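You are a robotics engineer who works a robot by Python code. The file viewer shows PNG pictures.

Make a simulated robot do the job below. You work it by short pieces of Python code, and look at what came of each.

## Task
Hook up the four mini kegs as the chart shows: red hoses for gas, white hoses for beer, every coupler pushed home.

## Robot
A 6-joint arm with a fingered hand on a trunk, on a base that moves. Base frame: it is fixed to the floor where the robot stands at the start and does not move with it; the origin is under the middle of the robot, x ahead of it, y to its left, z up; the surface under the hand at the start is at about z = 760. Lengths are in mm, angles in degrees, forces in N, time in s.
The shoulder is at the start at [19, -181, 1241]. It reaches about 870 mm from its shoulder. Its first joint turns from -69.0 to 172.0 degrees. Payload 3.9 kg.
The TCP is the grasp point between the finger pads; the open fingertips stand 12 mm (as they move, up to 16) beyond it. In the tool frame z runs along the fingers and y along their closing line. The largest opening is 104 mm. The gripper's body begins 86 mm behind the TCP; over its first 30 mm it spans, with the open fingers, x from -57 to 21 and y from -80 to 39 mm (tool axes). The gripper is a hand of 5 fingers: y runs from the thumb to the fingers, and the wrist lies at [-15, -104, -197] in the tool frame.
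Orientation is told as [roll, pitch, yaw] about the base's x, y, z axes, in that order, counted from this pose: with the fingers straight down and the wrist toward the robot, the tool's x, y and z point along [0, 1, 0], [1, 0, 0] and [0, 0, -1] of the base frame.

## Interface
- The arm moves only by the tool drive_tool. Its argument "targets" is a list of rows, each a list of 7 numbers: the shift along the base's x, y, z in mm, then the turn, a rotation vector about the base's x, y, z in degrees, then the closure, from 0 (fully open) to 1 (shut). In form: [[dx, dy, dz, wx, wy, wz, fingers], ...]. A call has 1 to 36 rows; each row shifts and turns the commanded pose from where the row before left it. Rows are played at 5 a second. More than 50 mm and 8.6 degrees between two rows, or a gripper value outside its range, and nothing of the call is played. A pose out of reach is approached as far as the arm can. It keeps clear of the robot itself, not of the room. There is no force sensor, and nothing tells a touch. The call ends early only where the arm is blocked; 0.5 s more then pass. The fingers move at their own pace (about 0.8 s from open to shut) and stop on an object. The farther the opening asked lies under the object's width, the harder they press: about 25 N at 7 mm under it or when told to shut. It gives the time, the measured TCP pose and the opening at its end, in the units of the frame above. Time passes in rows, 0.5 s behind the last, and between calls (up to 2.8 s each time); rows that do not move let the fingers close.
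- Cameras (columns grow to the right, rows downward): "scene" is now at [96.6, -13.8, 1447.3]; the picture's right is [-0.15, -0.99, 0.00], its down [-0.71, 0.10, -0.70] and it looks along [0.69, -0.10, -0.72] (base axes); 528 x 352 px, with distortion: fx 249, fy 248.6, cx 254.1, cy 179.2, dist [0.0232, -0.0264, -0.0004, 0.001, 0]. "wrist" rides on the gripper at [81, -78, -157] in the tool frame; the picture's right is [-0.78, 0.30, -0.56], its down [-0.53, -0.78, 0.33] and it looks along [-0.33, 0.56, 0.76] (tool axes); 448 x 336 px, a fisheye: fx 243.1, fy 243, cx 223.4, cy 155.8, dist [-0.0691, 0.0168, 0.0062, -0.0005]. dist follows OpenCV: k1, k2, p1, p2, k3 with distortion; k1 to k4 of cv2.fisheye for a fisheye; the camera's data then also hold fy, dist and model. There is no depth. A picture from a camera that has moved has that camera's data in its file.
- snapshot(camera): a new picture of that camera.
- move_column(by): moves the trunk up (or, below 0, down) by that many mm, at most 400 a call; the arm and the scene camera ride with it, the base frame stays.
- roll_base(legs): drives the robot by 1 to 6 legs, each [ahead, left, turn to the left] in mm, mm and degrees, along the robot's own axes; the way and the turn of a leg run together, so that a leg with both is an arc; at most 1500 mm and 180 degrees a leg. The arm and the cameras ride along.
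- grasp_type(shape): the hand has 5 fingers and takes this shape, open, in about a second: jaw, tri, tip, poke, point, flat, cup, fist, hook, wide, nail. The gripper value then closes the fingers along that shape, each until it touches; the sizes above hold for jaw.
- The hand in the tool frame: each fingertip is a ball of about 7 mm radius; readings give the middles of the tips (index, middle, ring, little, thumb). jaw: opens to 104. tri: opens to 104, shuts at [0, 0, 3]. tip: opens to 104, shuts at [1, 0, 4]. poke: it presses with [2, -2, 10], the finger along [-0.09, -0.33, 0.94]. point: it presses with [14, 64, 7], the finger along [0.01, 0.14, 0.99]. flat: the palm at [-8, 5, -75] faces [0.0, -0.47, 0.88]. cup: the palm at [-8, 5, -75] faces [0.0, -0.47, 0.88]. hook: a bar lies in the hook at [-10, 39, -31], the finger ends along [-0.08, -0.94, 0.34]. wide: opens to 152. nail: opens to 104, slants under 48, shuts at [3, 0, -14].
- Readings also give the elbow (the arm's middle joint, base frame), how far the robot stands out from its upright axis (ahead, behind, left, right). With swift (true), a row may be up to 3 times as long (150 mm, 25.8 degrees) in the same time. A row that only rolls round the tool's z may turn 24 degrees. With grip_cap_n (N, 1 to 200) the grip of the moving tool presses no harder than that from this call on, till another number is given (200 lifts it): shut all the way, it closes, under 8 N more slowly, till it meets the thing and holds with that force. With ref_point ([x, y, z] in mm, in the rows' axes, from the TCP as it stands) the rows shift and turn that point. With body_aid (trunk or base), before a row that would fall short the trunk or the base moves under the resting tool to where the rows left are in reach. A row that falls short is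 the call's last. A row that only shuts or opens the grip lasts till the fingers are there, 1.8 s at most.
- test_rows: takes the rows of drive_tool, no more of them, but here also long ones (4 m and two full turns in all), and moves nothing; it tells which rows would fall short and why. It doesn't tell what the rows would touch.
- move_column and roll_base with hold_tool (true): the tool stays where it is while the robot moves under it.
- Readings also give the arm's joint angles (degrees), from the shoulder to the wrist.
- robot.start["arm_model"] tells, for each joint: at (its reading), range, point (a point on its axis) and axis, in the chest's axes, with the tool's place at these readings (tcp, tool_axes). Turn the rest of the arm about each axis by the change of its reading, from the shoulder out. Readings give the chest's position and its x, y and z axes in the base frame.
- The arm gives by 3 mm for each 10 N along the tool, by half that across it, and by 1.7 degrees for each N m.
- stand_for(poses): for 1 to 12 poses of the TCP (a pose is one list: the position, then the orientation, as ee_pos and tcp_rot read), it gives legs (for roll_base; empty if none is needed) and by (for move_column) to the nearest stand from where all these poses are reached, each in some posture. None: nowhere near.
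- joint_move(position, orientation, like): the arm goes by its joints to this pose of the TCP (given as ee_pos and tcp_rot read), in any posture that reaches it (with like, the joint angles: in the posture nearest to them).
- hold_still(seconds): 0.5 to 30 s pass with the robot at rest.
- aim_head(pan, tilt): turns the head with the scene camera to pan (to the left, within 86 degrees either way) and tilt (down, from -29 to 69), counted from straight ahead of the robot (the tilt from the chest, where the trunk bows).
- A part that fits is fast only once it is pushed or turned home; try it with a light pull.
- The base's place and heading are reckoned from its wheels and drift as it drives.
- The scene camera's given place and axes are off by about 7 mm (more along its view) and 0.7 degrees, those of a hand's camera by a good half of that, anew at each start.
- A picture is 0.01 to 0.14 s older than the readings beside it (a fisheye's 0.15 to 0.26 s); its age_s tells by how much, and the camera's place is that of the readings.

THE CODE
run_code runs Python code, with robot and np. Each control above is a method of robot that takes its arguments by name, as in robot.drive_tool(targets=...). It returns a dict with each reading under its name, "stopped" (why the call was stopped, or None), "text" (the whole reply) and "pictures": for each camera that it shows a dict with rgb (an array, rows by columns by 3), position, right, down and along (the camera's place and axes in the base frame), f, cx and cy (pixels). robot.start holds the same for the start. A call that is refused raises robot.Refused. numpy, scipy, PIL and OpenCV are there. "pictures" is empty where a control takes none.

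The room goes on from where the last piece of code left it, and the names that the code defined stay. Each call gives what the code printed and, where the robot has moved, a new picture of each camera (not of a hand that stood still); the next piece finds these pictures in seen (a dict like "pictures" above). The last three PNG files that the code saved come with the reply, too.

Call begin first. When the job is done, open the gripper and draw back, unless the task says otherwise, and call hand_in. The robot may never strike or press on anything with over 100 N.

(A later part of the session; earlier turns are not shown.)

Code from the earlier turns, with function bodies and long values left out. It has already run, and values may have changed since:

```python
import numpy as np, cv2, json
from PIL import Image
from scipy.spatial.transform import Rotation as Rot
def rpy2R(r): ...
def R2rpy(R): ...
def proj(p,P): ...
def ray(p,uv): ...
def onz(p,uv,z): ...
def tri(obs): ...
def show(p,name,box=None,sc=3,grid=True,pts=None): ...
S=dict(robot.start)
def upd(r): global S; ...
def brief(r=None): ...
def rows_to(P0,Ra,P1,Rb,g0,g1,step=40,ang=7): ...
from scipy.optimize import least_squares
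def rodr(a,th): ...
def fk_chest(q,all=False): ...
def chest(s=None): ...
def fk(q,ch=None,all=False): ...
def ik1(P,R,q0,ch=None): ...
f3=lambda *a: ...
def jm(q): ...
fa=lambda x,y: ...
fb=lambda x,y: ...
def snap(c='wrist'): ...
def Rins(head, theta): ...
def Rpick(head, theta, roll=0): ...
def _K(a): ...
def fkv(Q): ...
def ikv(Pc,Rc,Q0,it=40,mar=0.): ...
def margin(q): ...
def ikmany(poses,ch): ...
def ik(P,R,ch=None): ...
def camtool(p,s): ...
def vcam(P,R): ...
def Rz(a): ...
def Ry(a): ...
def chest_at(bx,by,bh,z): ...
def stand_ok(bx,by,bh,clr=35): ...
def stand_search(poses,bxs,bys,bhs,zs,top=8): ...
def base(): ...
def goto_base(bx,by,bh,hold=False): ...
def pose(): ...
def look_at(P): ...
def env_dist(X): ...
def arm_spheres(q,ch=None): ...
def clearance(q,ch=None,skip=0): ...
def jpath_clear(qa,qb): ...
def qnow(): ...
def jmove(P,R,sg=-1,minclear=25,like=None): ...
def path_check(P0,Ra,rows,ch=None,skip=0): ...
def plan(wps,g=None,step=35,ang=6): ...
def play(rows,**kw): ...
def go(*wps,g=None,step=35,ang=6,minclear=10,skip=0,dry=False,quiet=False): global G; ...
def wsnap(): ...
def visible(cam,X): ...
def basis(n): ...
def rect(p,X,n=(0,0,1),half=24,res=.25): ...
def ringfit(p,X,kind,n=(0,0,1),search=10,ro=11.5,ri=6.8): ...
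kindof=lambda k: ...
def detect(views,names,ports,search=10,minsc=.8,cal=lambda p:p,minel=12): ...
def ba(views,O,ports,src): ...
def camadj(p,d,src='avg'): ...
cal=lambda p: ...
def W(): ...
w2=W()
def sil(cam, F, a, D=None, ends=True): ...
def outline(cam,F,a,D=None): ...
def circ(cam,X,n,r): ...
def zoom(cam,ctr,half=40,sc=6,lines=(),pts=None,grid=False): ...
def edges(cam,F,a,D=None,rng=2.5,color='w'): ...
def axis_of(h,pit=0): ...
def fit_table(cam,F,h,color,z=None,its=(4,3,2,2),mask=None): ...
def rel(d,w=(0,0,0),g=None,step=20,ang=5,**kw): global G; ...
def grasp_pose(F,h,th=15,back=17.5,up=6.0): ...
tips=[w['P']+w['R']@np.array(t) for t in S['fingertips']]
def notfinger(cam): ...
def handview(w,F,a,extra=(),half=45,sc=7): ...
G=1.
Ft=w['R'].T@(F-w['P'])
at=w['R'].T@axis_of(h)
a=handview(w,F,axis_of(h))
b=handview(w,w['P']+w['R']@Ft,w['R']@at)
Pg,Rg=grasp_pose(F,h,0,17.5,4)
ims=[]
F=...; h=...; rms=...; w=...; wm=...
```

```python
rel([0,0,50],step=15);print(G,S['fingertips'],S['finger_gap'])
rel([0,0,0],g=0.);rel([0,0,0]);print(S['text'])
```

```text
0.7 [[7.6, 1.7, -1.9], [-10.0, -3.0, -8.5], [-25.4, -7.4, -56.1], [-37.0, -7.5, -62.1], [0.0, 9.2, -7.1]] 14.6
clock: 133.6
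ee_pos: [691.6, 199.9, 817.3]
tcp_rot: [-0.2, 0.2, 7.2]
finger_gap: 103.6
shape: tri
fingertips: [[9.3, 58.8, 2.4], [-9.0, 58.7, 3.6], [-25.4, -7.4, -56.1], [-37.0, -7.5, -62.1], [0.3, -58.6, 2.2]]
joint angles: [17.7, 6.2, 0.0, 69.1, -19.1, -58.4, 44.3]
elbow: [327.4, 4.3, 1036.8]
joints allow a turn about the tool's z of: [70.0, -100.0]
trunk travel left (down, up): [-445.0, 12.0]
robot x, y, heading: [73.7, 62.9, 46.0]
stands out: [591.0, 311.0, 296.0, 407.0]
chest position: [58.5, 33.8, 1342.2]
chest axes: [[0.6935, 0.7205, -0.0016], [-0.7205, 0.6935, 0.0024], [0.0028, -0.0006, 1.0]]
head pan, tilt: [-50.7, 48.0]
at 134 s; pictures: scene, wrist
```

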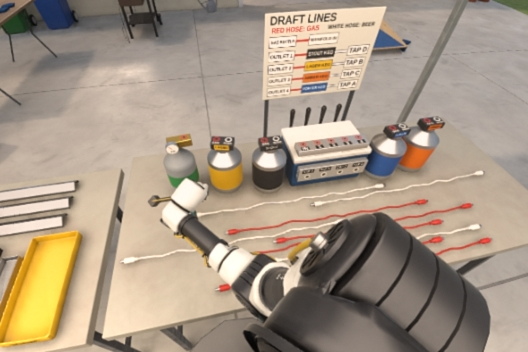

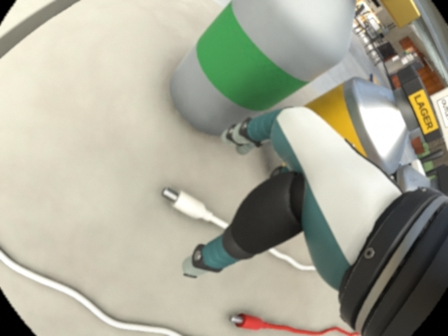

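```python
def setgrip(g,check=True,**kw):
    global G
    G=g;play([[0,0,0,0,0,0,g]]*2,**kw)
    t=S['fingertips'];gap=t[0][1]-t[4][1]
    if check: assert gap>(1-g)*104+8,('not open',t)
    return gap
print(setgrip(.7))
w=W();F,h,rms,wm=fit_table(w,F,h,'w');print(F,h,rms,wm)
Pg,Rg=grasp_pose(F,h,0,17.5,4)
rel(Pg-w['P']+[0,0,3],Rot.from_matrix(Rg@w['R'].T).as_rotvec(degrees=True),step=12)
ims=[]
for i in range(6):
    w=W();F,h,rms,wm=fit_table(w,F,h,'w')
    print(i,w['P'].round(1),(w['R'].T@(F-w['P'])).round(2),proj(w,F).round(2),round(h,1),[S['fingertips'][j] for j in (0,1,4)])
    ims.append(handview(w,F,axis_of(h),half=45,sc=5))
    if i<5: rel([0,0,-1.5])
Image.fromarray(np.vstack([np.hstack(ims[:3]),np.hstack(ims[3:])])).save('a.png')
```

```text
46.2
[689.04327796 217.66015545 769.5       ] 97.27991779539411 0.19181240114967327 0.9568674881519417
0 [690.6 201.3 775.9] [17.59  0.24  6.5 ] [[196.07 187.77]] 97.3 [[8.9, 22.5, 4.2], [-9.4, 22.5, 3.8], [0.4, -23.5, 2.8]]
1 [691.8 201.8 775.5] [17.69  0.69  6.04] [[196.43 187.1 ]] 97.5 [[8.9, 22.5, 4.2], [-9.4, 22.5, 3.8], [0.4, -23.5, 2.8]]
2 [690.7 201.1 772.6] [17.97  0.05  3.16] [[197.59 186.81]] 97.9 [[8.9, 22.5, 4.2], [-9.4, 22.5, 3.8], [0.4, -23.5, 2.8]]
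3 [691.2 201.  772.3] [17.77  0.36  2.83] [[198.13 186.51]] 97.6 [[8.9, 22.5, 4.2], [-9.4, 22.5, 3.8], [0.4, -23.5, 2.8]]
4 [691.3 201.2 772.1] [17.55  0.35  2.74] [[198.41 186.63]] 97.7 [[8.6, 22.2, 4.4], [-9.4, 22.5, 3.8], [0.4, -23.5, 2.8]]
5 [691.8 201.1 772.5] [17.33  0.11  3.12] [[198.31 187.14]] 97.4 [[7.6, 22.1, 3.9], [-9.4, 22.5, 3.8], [0.4, -23.5, 2.8]]
at 143 s; pictures: scene, wrist, a.png
```

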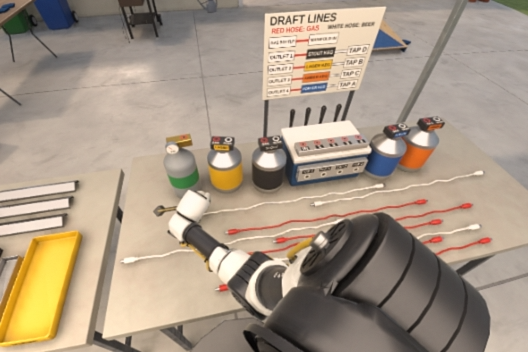

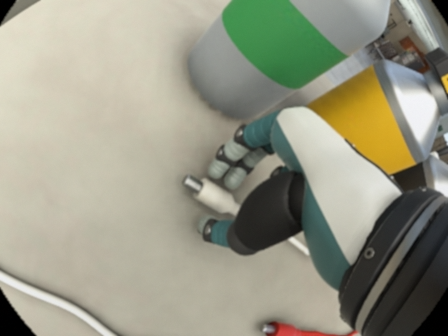

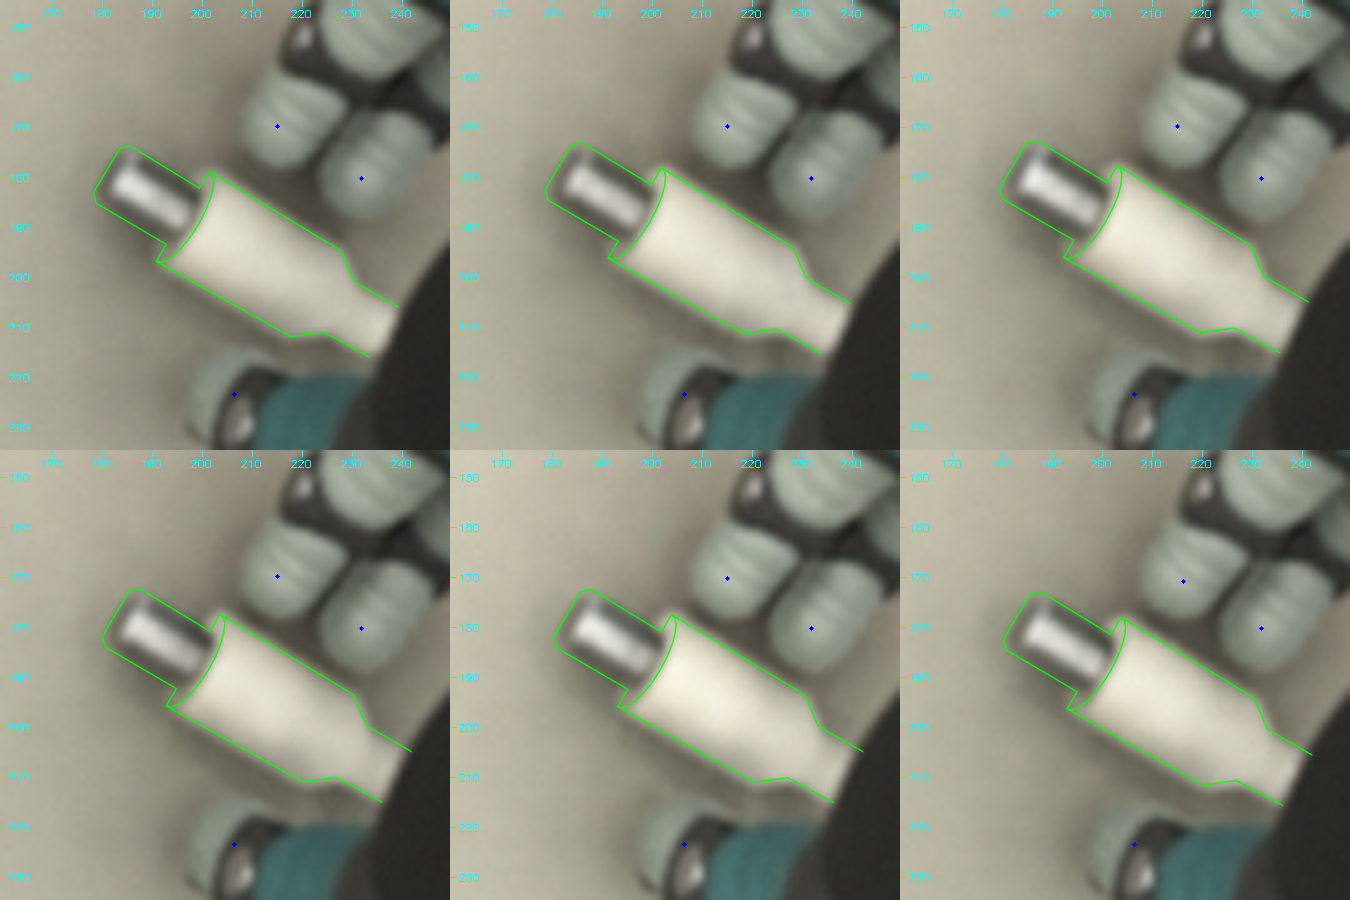

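```python
rel([0,0,2.5])
play([[0,0,0,0,0,0,g] for g in (0.76,0.82,0.86,0.9,.92,.92)],grip_cap_n=10);G=.92
w=W();F,h,rms,wm=fit_table(w,F,h,'w',mask=notfinger(w));print(F,h,rms,wm,w['P'],S['fingertips'],S['finger_gap'])
Ft=w['R'].T@(F-w['P']);at=w['R'].T@axis_of(h);print(Ft,at)
a=handview(w,F,axis_of(h))
rel([0,0,24],step=6)
w=W();print(S['fingertips'],S['finger_gap'])
b=handview(w,w['P']+w['R']@Ft,w['R']@at)
Image.fromarray(np.hstack([a,b])).save('a.png')
```

```text
[690.41947843 219.00199134 769.5       ] 96.96784434247031 0.4135063726989653 0.4453705484840289 [690.98302115 201.33570605 771.51245592] [[9.5, 15.3, 3.5], [-7.5, 16.5, 3.2], [-25.2, -4.2, -65.7], [-36.8, -5.0, -69.8], [1.0, -11.9, 2.3]] 18.2
[17.5859904   1.680132    2.09172023] [0.99997413 0.00580653 0.00424654]
[[9.7, 16.6, 2.5], [-9.4, 15.5, 4.2], [-25.2, -4.2, -65.7], [-36.8, -5.0, -69.8], [1.9, -10.4, 2.0]] 16.6
at 148 s; pictures: scene, wrist, a.png
```

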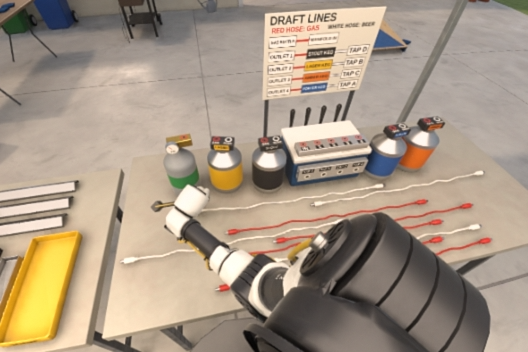

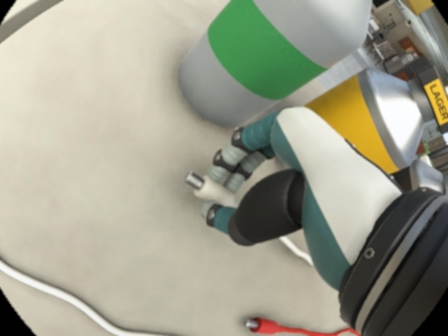

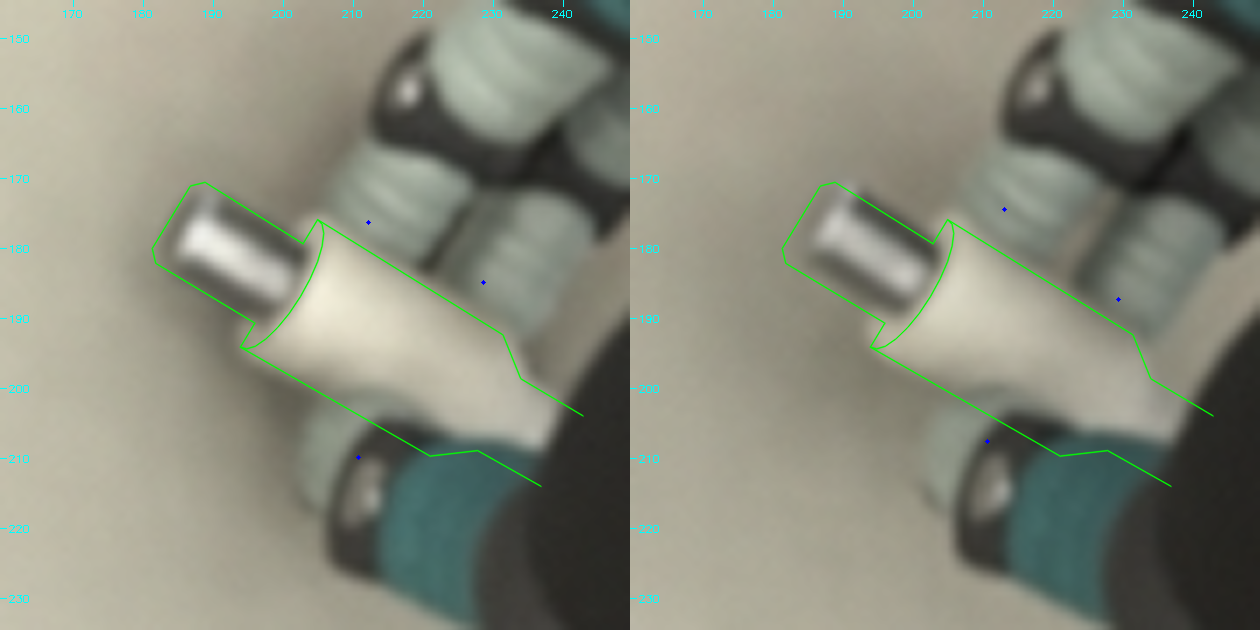

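```python
def fit_hand(w,Ft,at,color,its=(3,2,2),zs=.7,ps=4):
    # coupler pose in the tool frame, with a prior along the line of sight
    cam=dict(w);m=notfinger(w)
    x0=np.r_[Ft,np.degrees(np.arctan2(at[1],at[0])),np.degrees(np.arcsin(at[2]))];x=x0.copy()
    toW=lambda x:(w['P']+w['R']@x[:3],w['R']@axis_of(x[3],x[4]))
    for rng in its:
        e=edges(cam,*toW(x),rng=rng,color=color);wt=e[2]*np.where(e[3]=='e',.4,1)*m(e[0])
        def f(x):
            r=((proj(cam,sil(cam,*toW(x))[0])-e[0])*e[1]).sum(1)*wt
            return np.r_[r,.6*(x[2]-x0[2])/zs,.6*(x[1]-x0[1])/2,.6*(x[3]-x0[3])/ps,.6*(x[4]-x0[4])/ps]
        o=least_squares(f,x,loss='soft_l1',f_scale=.3);x=o.x
    return x[:3],axis_of(x[3],x[4]),x[3:].round(1),float(wt.sum())
play([[0,0,0,0,0,0,.95]]*3,grip_cap_n=16);G=.95
w=W();print(S['fingertips'],S['finger_gap'])
Ft=np.array([17.6,2.2,2.7])
r=fit_hand(w,Ft,at,'w');print(r)
Image.fromarray(handview(w,w['P']+w['R']@r[0],w['R']@r[1])).save('a.png')
for hd in (-20,-10,0,10):
    print(hd);go(([660,170,900],None),([690,90,1050],Rins(hd,45)),([830,70,1130],Rins(hd,0)),([848,70,1005],None),dry=True,skip=6)
```

```text
[[9.6, 15.6, 4.1], [-8.3, 15.9, 3.7], [-25.2, -4.2, -65.7], [-36.8, -5.0, -69.8], [1.9, -10.4, 2.0]] 16.3
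(array([17.21396251,  2.80413005,  2.77916533]), array([0.99799645, 0.05945257, 0.02164432]), array([3.4, 1.2]), 16.380434395710907)
-20
go 29 {'ok': True, 'margin': 20, 'clear': (-6, 'lager', 6), 'dq': 16, 'q': [7, 33, 0, 66, -96, -21, 42]}
-10
go 30 {'ok': True, 'margin': 19, 'clear': (3, 'lager', 6), 'dq': 21, 'q': [3, 41, 0, 67, -122, -14, 75]}
0
go 32 {'ok': True, 'margin': 6, 'clear': (10, 'lager', 6), 'dq': 32, 'q': [2, 49, 0, 70, -158, -13, 118]}
10
go 33 {'ok': False, 'at': array([ 688.,   95., 1041.]), 'q': array([-30.,  77.,   0., 119.,  14., -25.,   5.]), 'e': np.float64(3.952688905834989)}
at 149 s; pictures: scene, wrist, a.png
```

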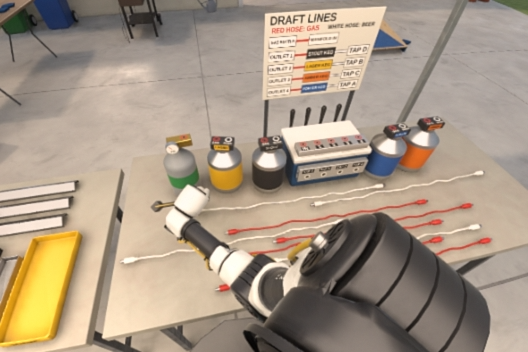

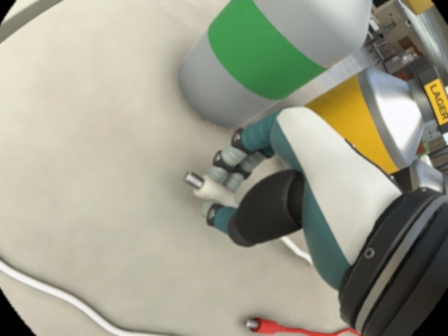

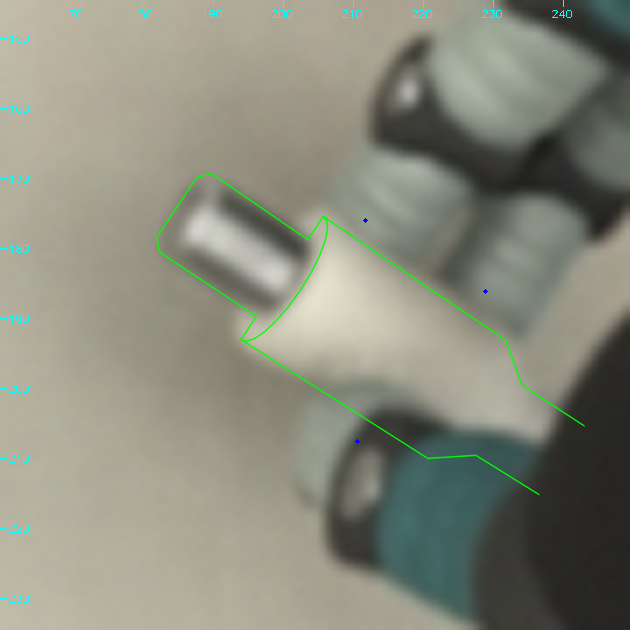

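```python
Ft,at=r[0],r[1]
KEG={'gas':(825,255,1020),'lager':(845,91,987),'stout':(830,-74,987),'porter':(860,-547,987),'amber':(890,-697,987)}
for hd in (-50,-40,-30,-20):
    print(hd);go(([660,170,900],None),([720,90,1050],Rins(hd,50)),([830,70,1130],Rins(hd,0)),([848,70,1005],None),dry=True,skip=6)
    for z in (1130,1060,1005): print('   ',z,[q.round().astype(int).tolist() for q in ik([848,70,z],Rins(hd,0))])
```

```text
-50
go 26 {'ok': True, 'margin': 30, 'clear': (-6, 'lager', 9), 'dq': 9, 'q': [24, 18, 0, 50, -87, -49, 20]}
    1130 [[25, 19, 0, 72, -67, -53, -9], [23, 30, 0, 93, 134, 64, 151]]
    1060 [[23, 19, 0, 61, -77, -50, 6], [21, 25, 0, 84, 125, 58, 161]]
    1005 [[24, 18, 0, 50, -87, -49, 20], [22, 22, 0, 75, 116, 54, 170]]
-40
go 27 {'ok': True, 'margin': 30, 'clear': (-5, 'lager', 6), 'dq': 10, 'q': [17, 21, 0, 58, -85, -40, 21]}
    1130 [[19, 24, 0, 80, -59, -46, -13], [17, 37, 0, 98, 145, 58, 152]]
    1060 [[17, 22, 0, 69, -72, -41, 5], [15, 32, 0, 90, 134, 51, 160]]
    1005 [[17, 21, 0, 58, -85, -40, 21], [15, 27, 0, 82, 124, 46, 169]]
-30
go 28 {'ok': True, 'margin': 28, 'clear': (-5, 'lager', 6), 'dq': 12, 'q': [11, 26, 0, 63, -87, -30, 26]}
    1130 [[12, 29, 0, 85, -50, -38, -14], [11, 46, 0, 101, 154, 50, 155]]
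    1060 [[11, 27, 0, 74, -69, -32, 7], [9, 38, 0, 94, 142, 43, 162]]
    1005 [[11, 26, 0, 63, -87, -30, 26], [9, 33, 0, 86, 130, 37, 170]]
-20
go 30 {'ok': True, 'margin': 26, 'clear': (-2, 'lager', 6), 'dq': 16, 'q': [7, 33, 0, 66, -96, -21, 42]}
    1130 [[7, 36, 0, 89, -44, -29, -12], [-65, 127, 0, 93, -21, -71, 76], [6, 54, 0, 102, 161, 40, 161]]
    1060 [[6, 34, 0, 76, -71, -22, 16], [4, 46, 0, 95, 148, 33, 166]]
    1005 [[7, 33, 0, 66, -96, -21, 42]]
at 149 s; pictures: none, as the robot has not moved
```

```python
def Rfor(at,down,head):
    # tool orientation that puts the coupler axis (tool frame) along 'down'
    R=Rins(head,0);a=R@at;down=np.array(down,float);v=np.cross(a,down);s=np.linalg.norm(v)
    return (rodr(v/s,np.arctan2(s,a@down)) if s>1e-9 else np.eye(3))@R
hd=-25
go(([660,170,900],None),([720,90,1050],Rins(hd,50)),step=25,ang=5)
wa=W();r=fit_hand(wa,Ft,at,'w');print(r,S['finger_gap'])
go(([800,80,1130],Rins(hd,0)),step=25,ang=5)
wb=W();r2=fit_hand(wb,Ft,at,'w');print(r2,S['finger_gap'])
Image.fromarray(np.hstack([handview(wa,wa['P']+wa['R']@r[0],wa['R']@r[1]),handview(wb,wb['P']+wb['R']@r2[0],wb['R']@r2[1])])).save('a.png')
show(snap('scene'),'b',(120,60,400,260),4)
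```

```text
go 19 {'ok': True, 'margin': 27, 'clear': (38, 'gas', 6), 'dq': 7, 'q': [3, 36, 0, 117, 9, -72, -18]}
  at [ 719.4   89.7 1050. ] err [-0.6 -0.3  0. ] [0.1 0.  0.3]
(array([16.43655731,  3.96370742,  2.78163825]), array([0.99855864, 0.04243353, 0.03286391]), array([2.4, 1.9]), 11.135061785570318) 16.3
go 11 {'ok': True, 'margin': 27, 'clear': (96, 'lager', 0), 'dq': 7, 'q': [5, 28, 0, 97, -48, -39, -17]}
  at [ 800.3   80.7 1129.3] err [ 0.3  0.7 -0.7] [-0.2 -0.4 -0.3]
(array([20.17526481,  3.18748787,  2.77091804]), array([0.99351073, 0.05867703, 0.09743423]), array([3.4, 5.6]), 7.119137773160345) 9.8
at 160 s; pictures: scene, wrist, a.png, b.png
```

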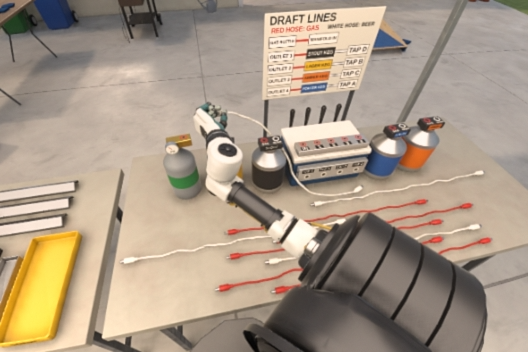

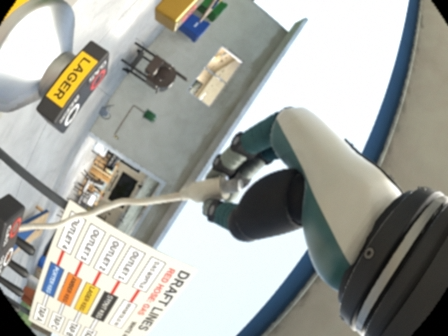

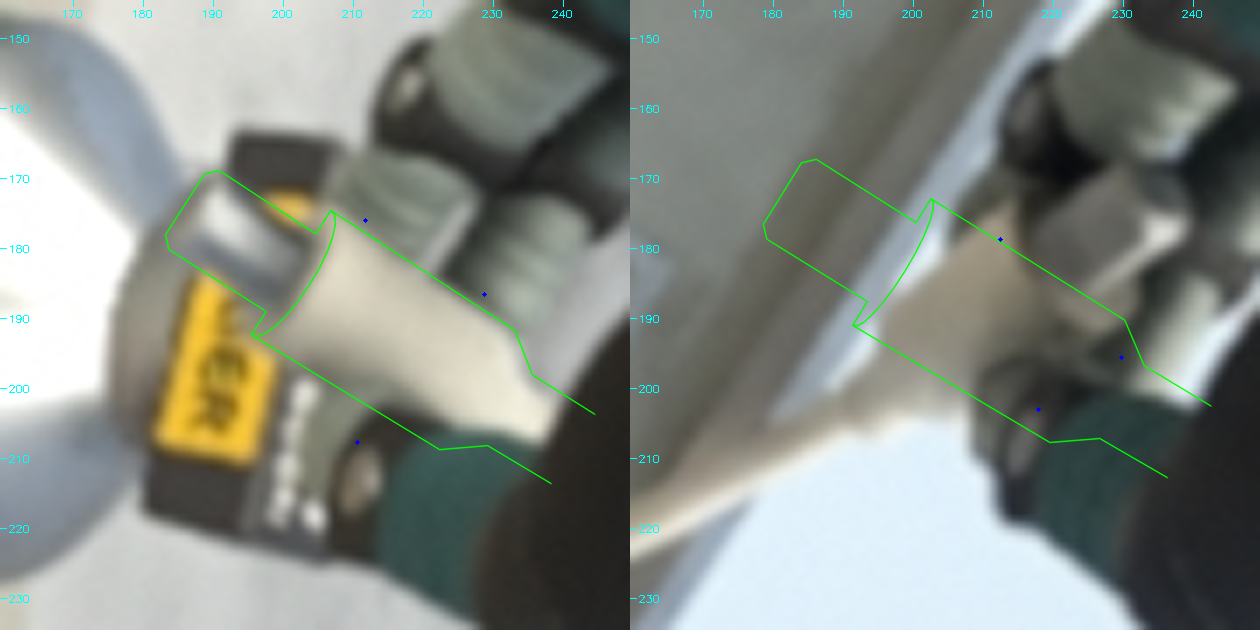

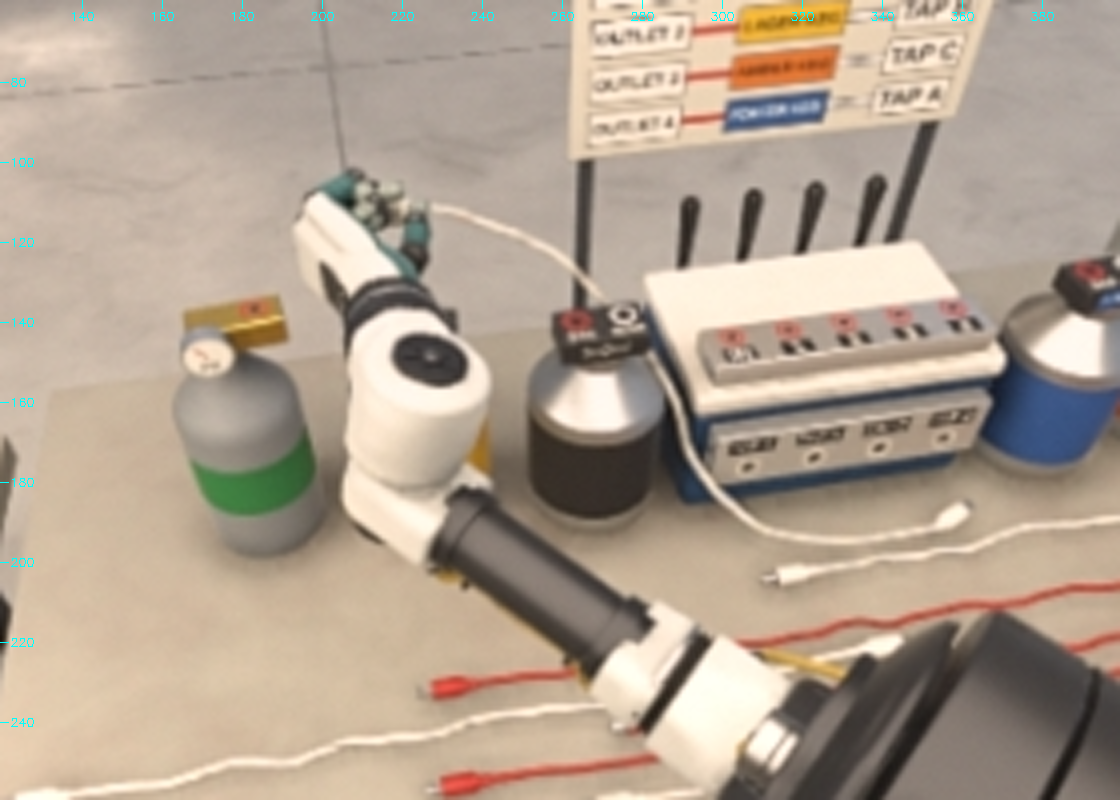

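```python
print(S['fingertips'])
go(([740,90,1140],Rins(hd,20)),([660,100,1100],Rins(hd,50)),step=25,ang=5)
wa=W();print(S['fingertips'])
show(wa,'a',(140,120,300,260),6)
show(snap('scene'),'b',(120,60,400,260),4)
```

```text
[[8.5, 13.4, 3.3], [-9.9, 6.6, 0.0], [-25.2, -4.2, -65.7], [-36.8, -5.0, -69.8], [-1.7, -4.8, -0.1]]
go 12 {'ok': True, 'margin': 13, 'clear': (123, 'gas', 6), 'dq': 7, 'q': [5, 30, 0, 131, 5, -88, -20]}
  at [ 661.3   99.2 1100.4] err [ 1.3 -0.8  0.4] [ 0.1 -0.   0.2]
[[9.1, 10.3, 4.4], [-8.7, 10.6, 3.4], [-25.2, -6.8, -56.3], [-36.9, -7.8, -61.4], [0.1, -11.2, 2.9]]
at 165 s; pictures: scene, wrist, a.png, b.png
```

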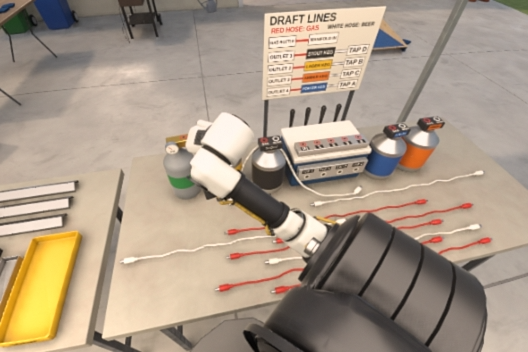

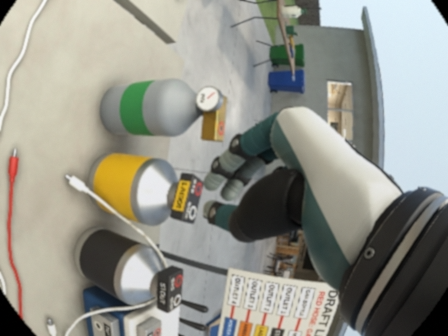

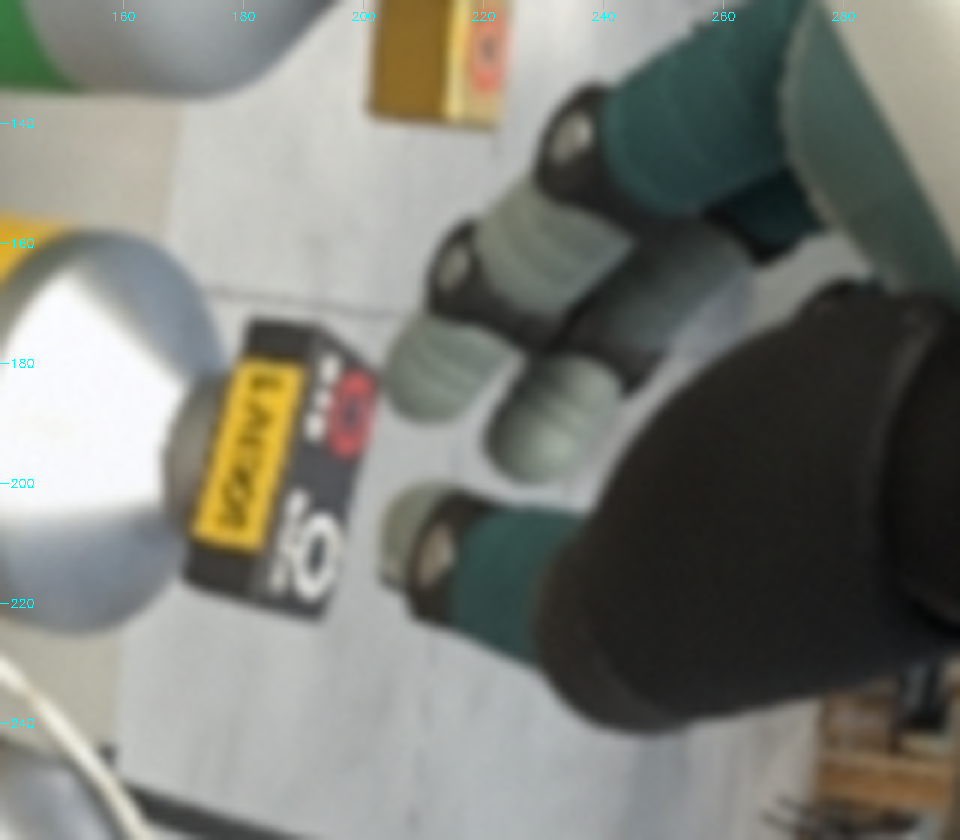

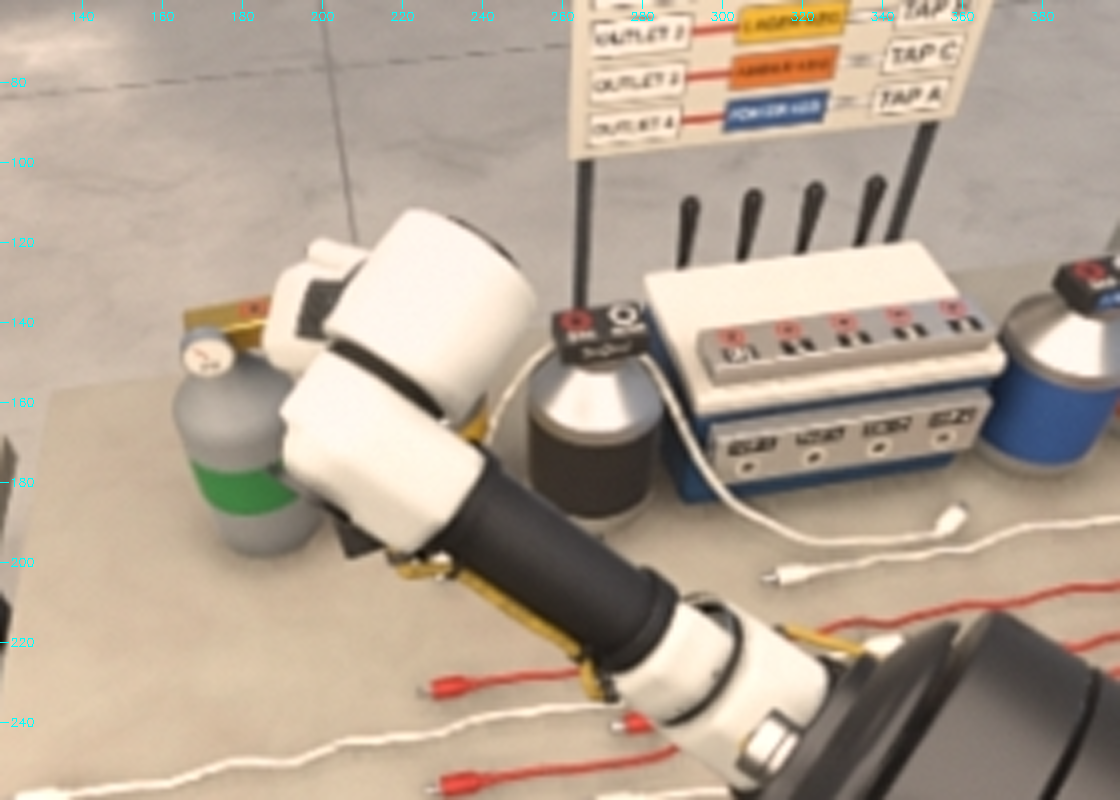

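```python
setgrip(.6)
wa=W()
go(([640,60,1060],Rpick(70,20)))
wb=W()
go(([640,60,930],Rpick(70,10)))
wc=W()
show(wa,'a',(0,100,224,336),4);show(wb,'b',None,3);show(wc,'c',None,3)
```

```text
go 17 {'ok': True, 'margin': 11, 'clear': (162, 'stout', 4), 'dq': 9, 'q': [-9, 49, 0, 133, 12, -94, 97]}
  at [ 638.8   60.1 1061.6] err [-1.2  0.1  1.6] [ 0.1  0.2 -0.1]
go 4 {'ok': True, 'margin': 16, 'clear': (106, 'lager', 3), 'dq': 12, 'q': [-5, 22, 0, 113, -10, -86, 75]}
  at [640.1  59.4 929. ] err [ 0.1 -0.6 -1. ] [ 0.2 -0.2  0.1]
at 175 s; pictures: scene, wrist, a.png, b.png, c.png
```

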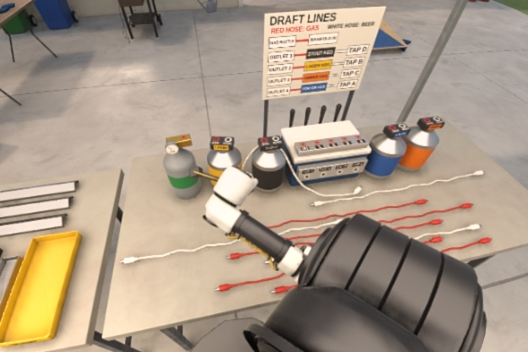

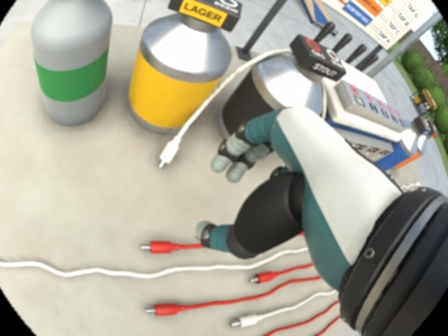

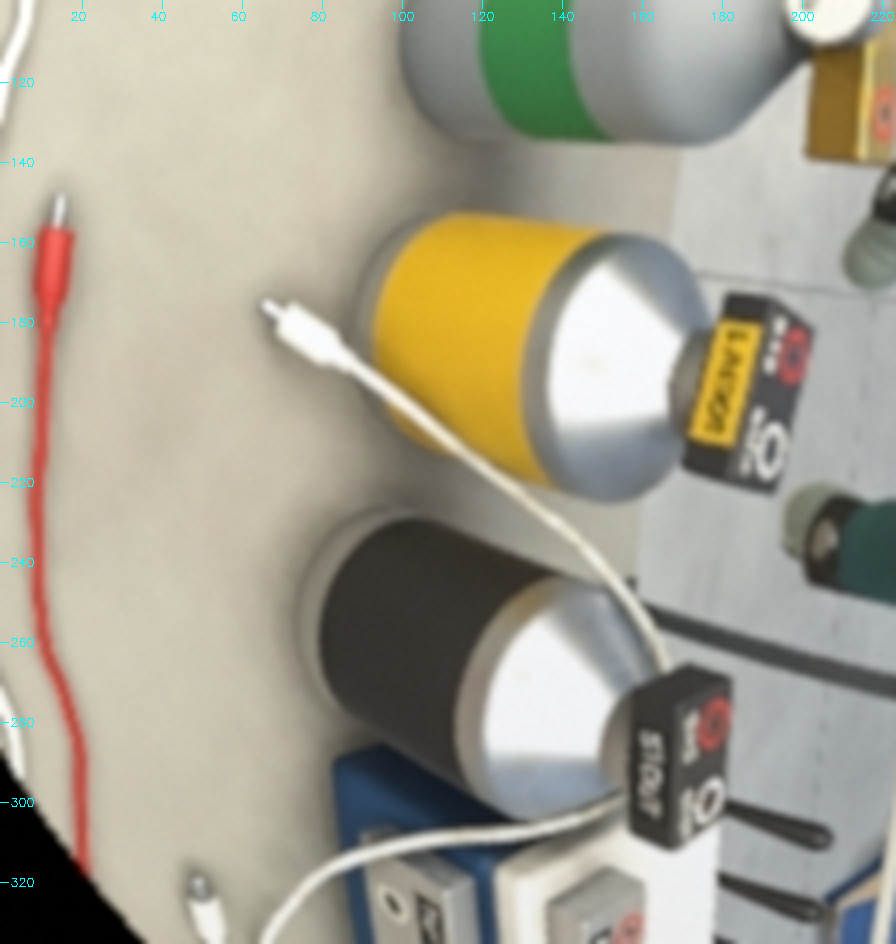

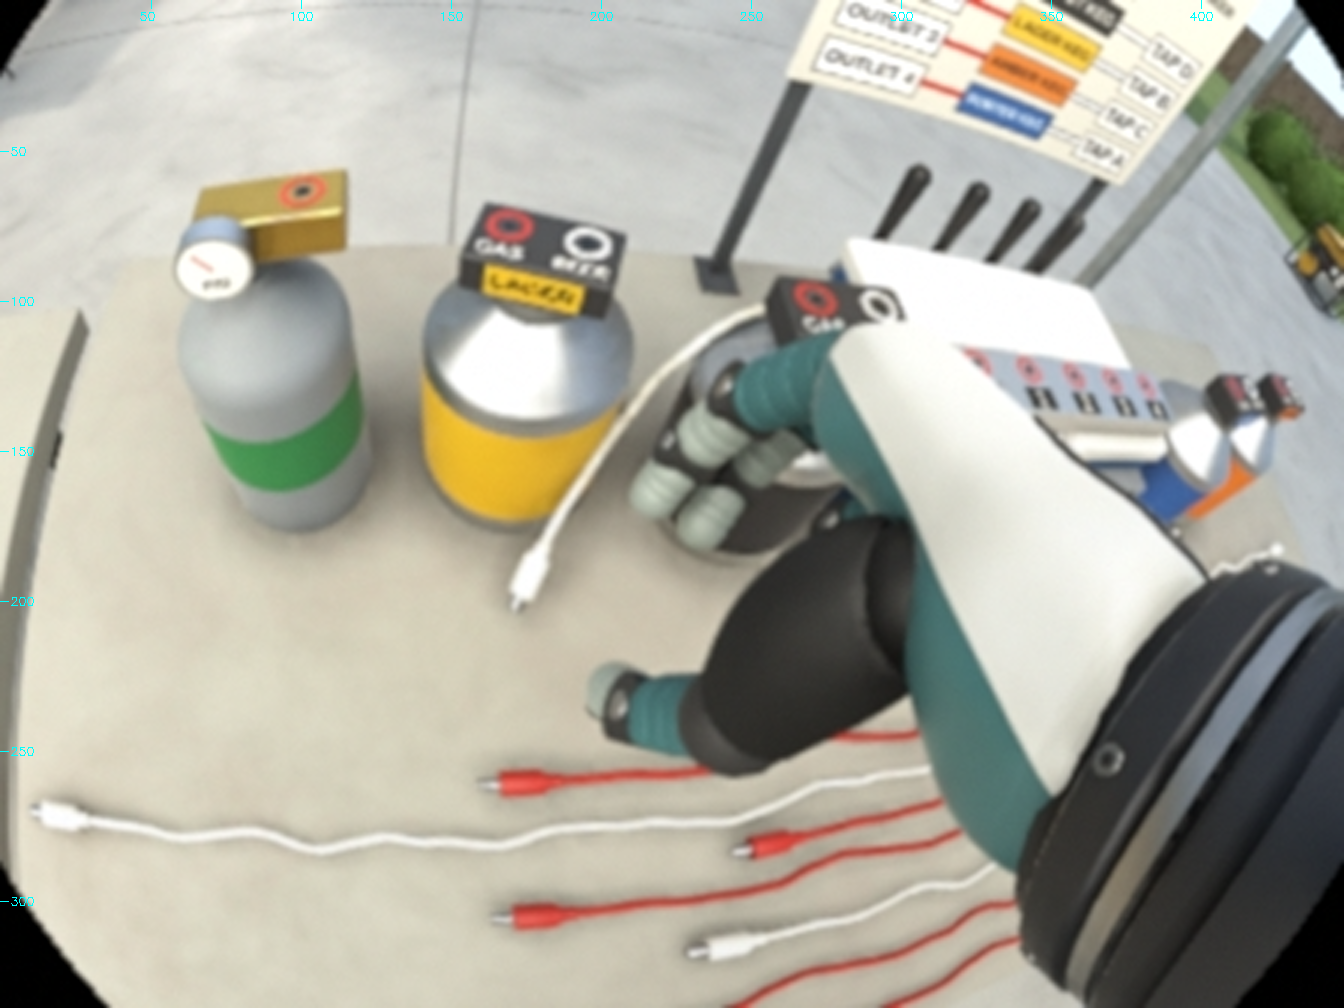

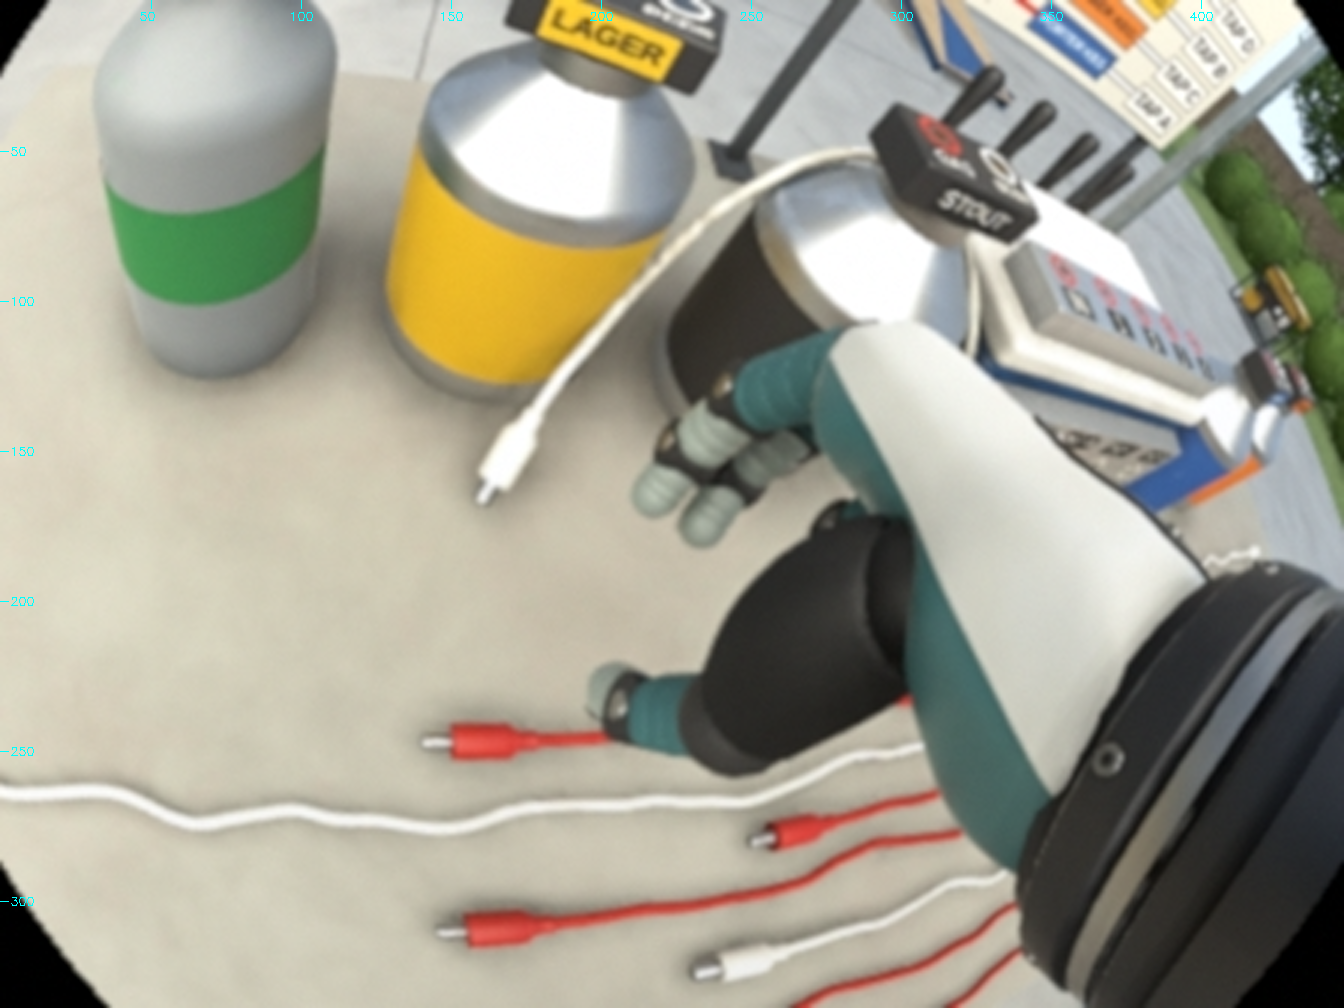

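```python
def fit_multi(views,F,a,color,its=(4,3,2,2),masks=None,D=None):
    x=np.r_[F,np.degrees(np.arctan2(a[1],a[0])),np.degrees(np.arcsin(a[2]))]
    for rng in its:
        E=[edges(p,x[:3],axis_of(x[3],x[4]),D,rng=rng,color=color) for p in views]
        Wt=[e[2]*np.where(e[3]=='e',.5,1)*(1 if masks is None else m(e[0])) for e,m in zip(E,masks or E)]
        f=lambda x:np.concatenate([((proj(p,sil(p,x[:3],axis_of(x[3],x[4]),D)[0])-e[0])*e[1]).sum(1)*wt for p,e,wt in zip(views,E,Wt)])
        o=least_squares(f,x,loss='soft_l1',f_scale=.3);x=o.x
    return x[:3],axis_of(x[3],x[4]),x[3:].round(1),round(float(o.fun.std()),2)
def montage(ims,n=3,name='a'):
    ims=list(ims)
    while len(ims)%n: ims.append(ims[0]*0)
    Image.fromarray(np.vstack([np.hstack(ims[i:i+n]) for i in range(0,len(ims),n)])).save(name+'.png')
f4=lambda x,y:np.array([x/4-.375,100+y/4-.375])
tipP=tri([(wa,f4(263,301)),(wb,f3(518,609)),(wc,f3(481,504))]);print(tipP)
rear=tri([(wa,f4(355,367)),(wb,f3(547,537)),(wc,f3(536,410))]);print(rear)
a=tipP[0]-rear[0];print(np.linalg.norm(a));a/=np.linalg.norm(a)
F,a,ang,rms=fit_multi([wa,wb,wc],tipP[0]-a*14.5,a,'w',its=(2,2));print(F,a,ang,rms)
montage([zoom(p,proj(p,F)[0],30,6,outline(p,F,a)) for p in (wa,wb,wc)])
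# finger joint geometry from the pins seen in the picture at g=0.7
for n,uv,xx in [('idx DIP',(221,151),16),('idx PIP',(240.5,131.5),17),('thumb IP',(207.5,229),8)]:
    d=w2['R'].T@ray(w2,uv)[0];o=w2['R'].T@(w2['position']-w2['P']);print(n,(o+d*(xx-o[0])/d[0]).round())
```

```text
(array([726.5349148 ,  81.78971253, 771.39354377]), [array([-0.4,  0.6]), array([-1.2, -0. ]), array([ 0.9, -0.4])])
(array([767.62750395,  64.21219563, 801.91620848]), [array([-0.6, -0.5]), array([-0.2,  0. ]), array([ 1. , -0.8])])
54.12211234232271
[736.02021908  78.66834666 777.67392498] [-0.74278306  0.32808117 -0.58364036] [156.2 -35.7] 0.34
idx DIP [ 16.  31. -10.]
idx PIP [ 17.  39. -34.]
thumb IP [  8. -33. -17.]
at 175 s; pictures: a.png
```

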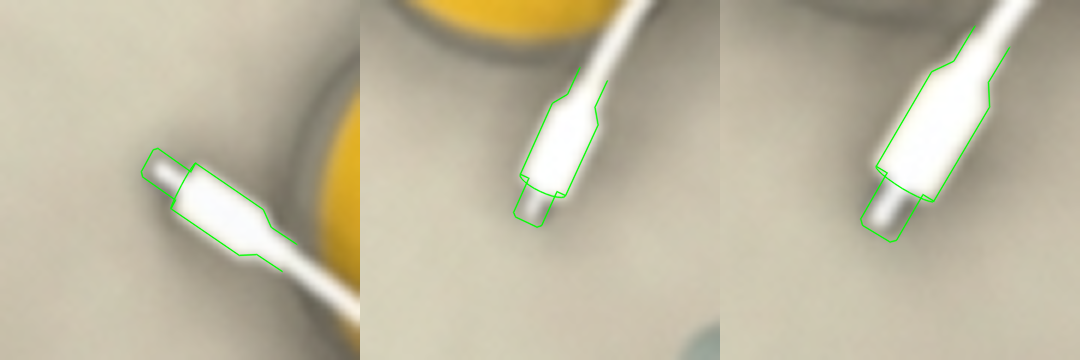

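```python
def Raxis(a,roll=0):
    a=np.array(a,float);dn=np.array([0,0,-1.]);z=dn-a*(dn@a);z/=np.linalg.norm(z);y=np.cross(z,a)
    z=z*np.cos(np.radians(roll))+y*np.sin(np.radians(roll))
    return np.c_[a,np.cross(z,a),z]
FT0=np.array([17.0,1.0,3.0])
for roll in (0,15,30):
    Rg=Raxis(a,roll);Pg=F-Rg@FT0
    print(roll,Pg.round());go((Pg-Rg[:,2]*70,Rg),(Pg,Rg),dry=True)
```

```text
0 [747.  73. 790.]
go 19 {'ok': True, 'margin': 33, 'clear': (5, 'lager', 7), 'dq': 8, 'q': [4, 22, 0, 71, 5, -29, -28]}
15 [747.  72. 790.]
go 20 {'ok': True, 'margin': 32, 'clear': (12, 'lager', 1), 'dq': 13, 'q': [-1, 27, 0, 74, 39, -15, -54]}
30 [747.  71. 789.]
go 21 {'ok': False, 'at': array([690.,  55., 854.]), 'q': array([ -19.,   49.,    0.,   83., -151.,   -3.,  172.]), 'e': np.float64(5.334718594885829)}
at 175 s; pictures: none, as the robot has not moved
```

```python
setgrip(.7)
Rg=Raxis(a,5);Pg=F-Rg@FT0
go((Pg-Rg[:,2]*70-Rg[:,1]*10,Rg))
wd=W()
go((Pg-Rg[:,2]*30,Rg),minclear=3)
we=W()
F,a,ang,rms=fit_multi([wc,wd,we],F,a,'w',its=(3,2,2),masks=[lambda uv:1,notfinger(wd),notfinger(we)]);print(F,a,ang,rms)
Rg=Raxis(a,5);Pg=F-Rg@FT0
rel(Pg-we['P'],Rot.from_matrix(Rg@we['R'].T).as_rotvec(degrees=True),step=10)
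w=W();r=fit_hand(w,w['R'].T@(F-w['P']),w['R'].T@a,'w');print(r)
montage([handview(p,F,a,sc=5) for p in (wd,we,w)])
```

```text
go 17 {'ok': True, 'margin': 32, 'clear': (52, 'lager', 7), 'dq': 8, 'q': [-8, 25, 0, 93, 5, -34, -22]}
  at [701.8  73.7 844.9] err [-1.5 -0.5 -1. ] [-0.2 -0.2 -0.1]
go 2 {'ok': True, 'margin': 47, 'clear': (25, 'lager', 7), 'dq': 6, 'q': [-2, 24, 0, 81, 8, -28, -28]}
  at [731.3  78.7 813.5] err [ 1.7  1.4 -0.7] [ 0.5  0.4 -0.1]
[738.23468899  77.97364906 774.44209252] [-0.69867937  0.31855509 -0.64060112] [155.5 -39.8] 0.32
(array([17.31565811,  1.92432531,  3.34547096]), array([0.99924197, 0.02692284, 0.02811851]), array([1.5, 1.6]), 16.804201641412003)
at 184 s; pictures: scene, wrist, a.png
```

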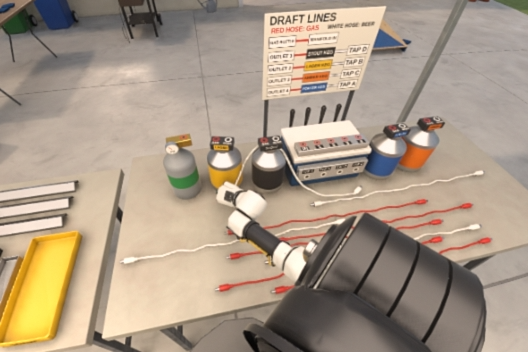

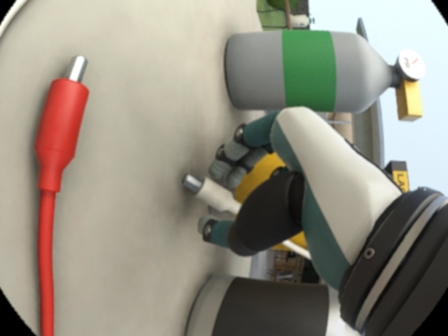

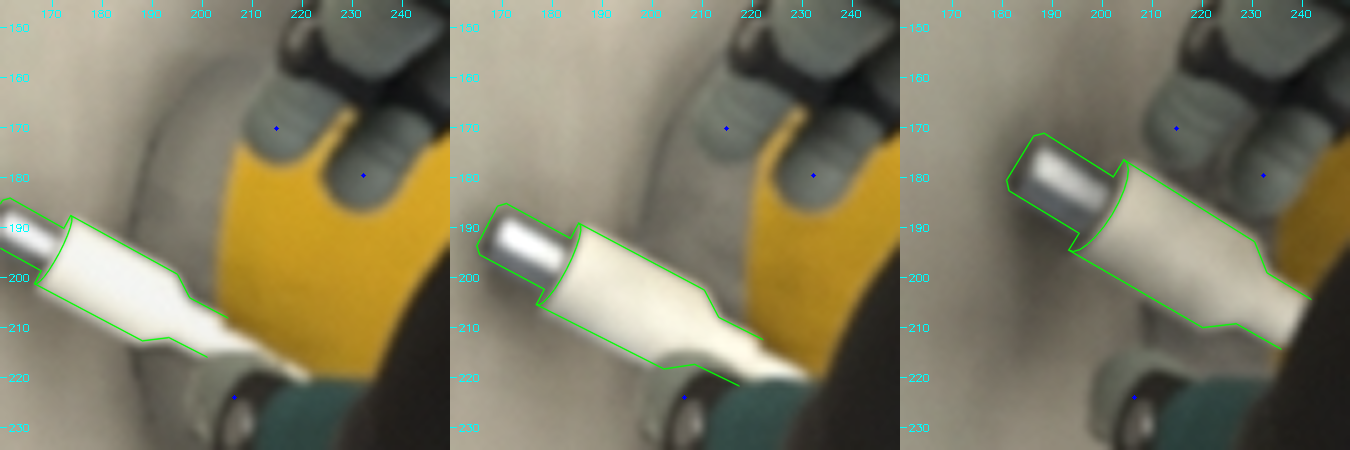

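```python
rel(w['R']@np.array([0.3,0.5,1.0]))
play([[0,0,0,0,0,0,g] for g in (0.76,0.82,0.86,0.9,.94,.94)],grip_cap_n=25);G=.94
Ft,at=np.array([17,1.5,2.5]),np.array([1.,0,0]);ims=[]
def mon(color='w',its=(3,2,2),upd_=True):
    global Ft,at,w
    w=W();r=fit_hand(w,Ft,at,color,its)
    print(w['P'].round(),r[0].round(1),r[2],round(r[3]),[S['fingertips'][j] for j in (0,1,4)],S['finger_gap'])
    if upd_: Ft,at=r[0],r[1]
    return handview(w,w['P']+w['R']@r[0],w['R']@r[1],sc=5)
ims.append(mon())
robot.hold_still(seconds=5);ims.append(mon())
rel([0,0,30],step=10);ims.append(mon())
robot.hold_still(seconds=5);ims.append(mon())
montage(ims,2)
```

```text
[747.  73. 788.] [16.9  1.4  2.5] [-0.2  2. ] 9 [[7.7, 14.9, 3.1], [-7.9, 11.7, 2.8], [1.3, -9.4, 1.1]] 13.8
[747.  73. 788.] [16.7  1.5  2.6] [0.1 3. ] 8 [[7.7, 14.9, 3.1], [-7.9, 11.7, 2.8], [1.3, -9.4, 1.1]] 13.8
[748.  72. 817.] [17.3  0.8  2.6] [0.6 2.9] 9 [[7.7, 14.9, 3.1], [-7.9, 11.7, 2.8], [1.3, -9.4, 1.1]] 13.7
[748.  72. 817.] [17.2  0.6  2.6] [1.6 2.7] 9 [[7.7, 14.9, 3.1], [-7.9, 11.7, 2.8], [1.3, -9.4, 1.1]] 13.7
at 199 s; pictures: scene, wrist, a.png
```

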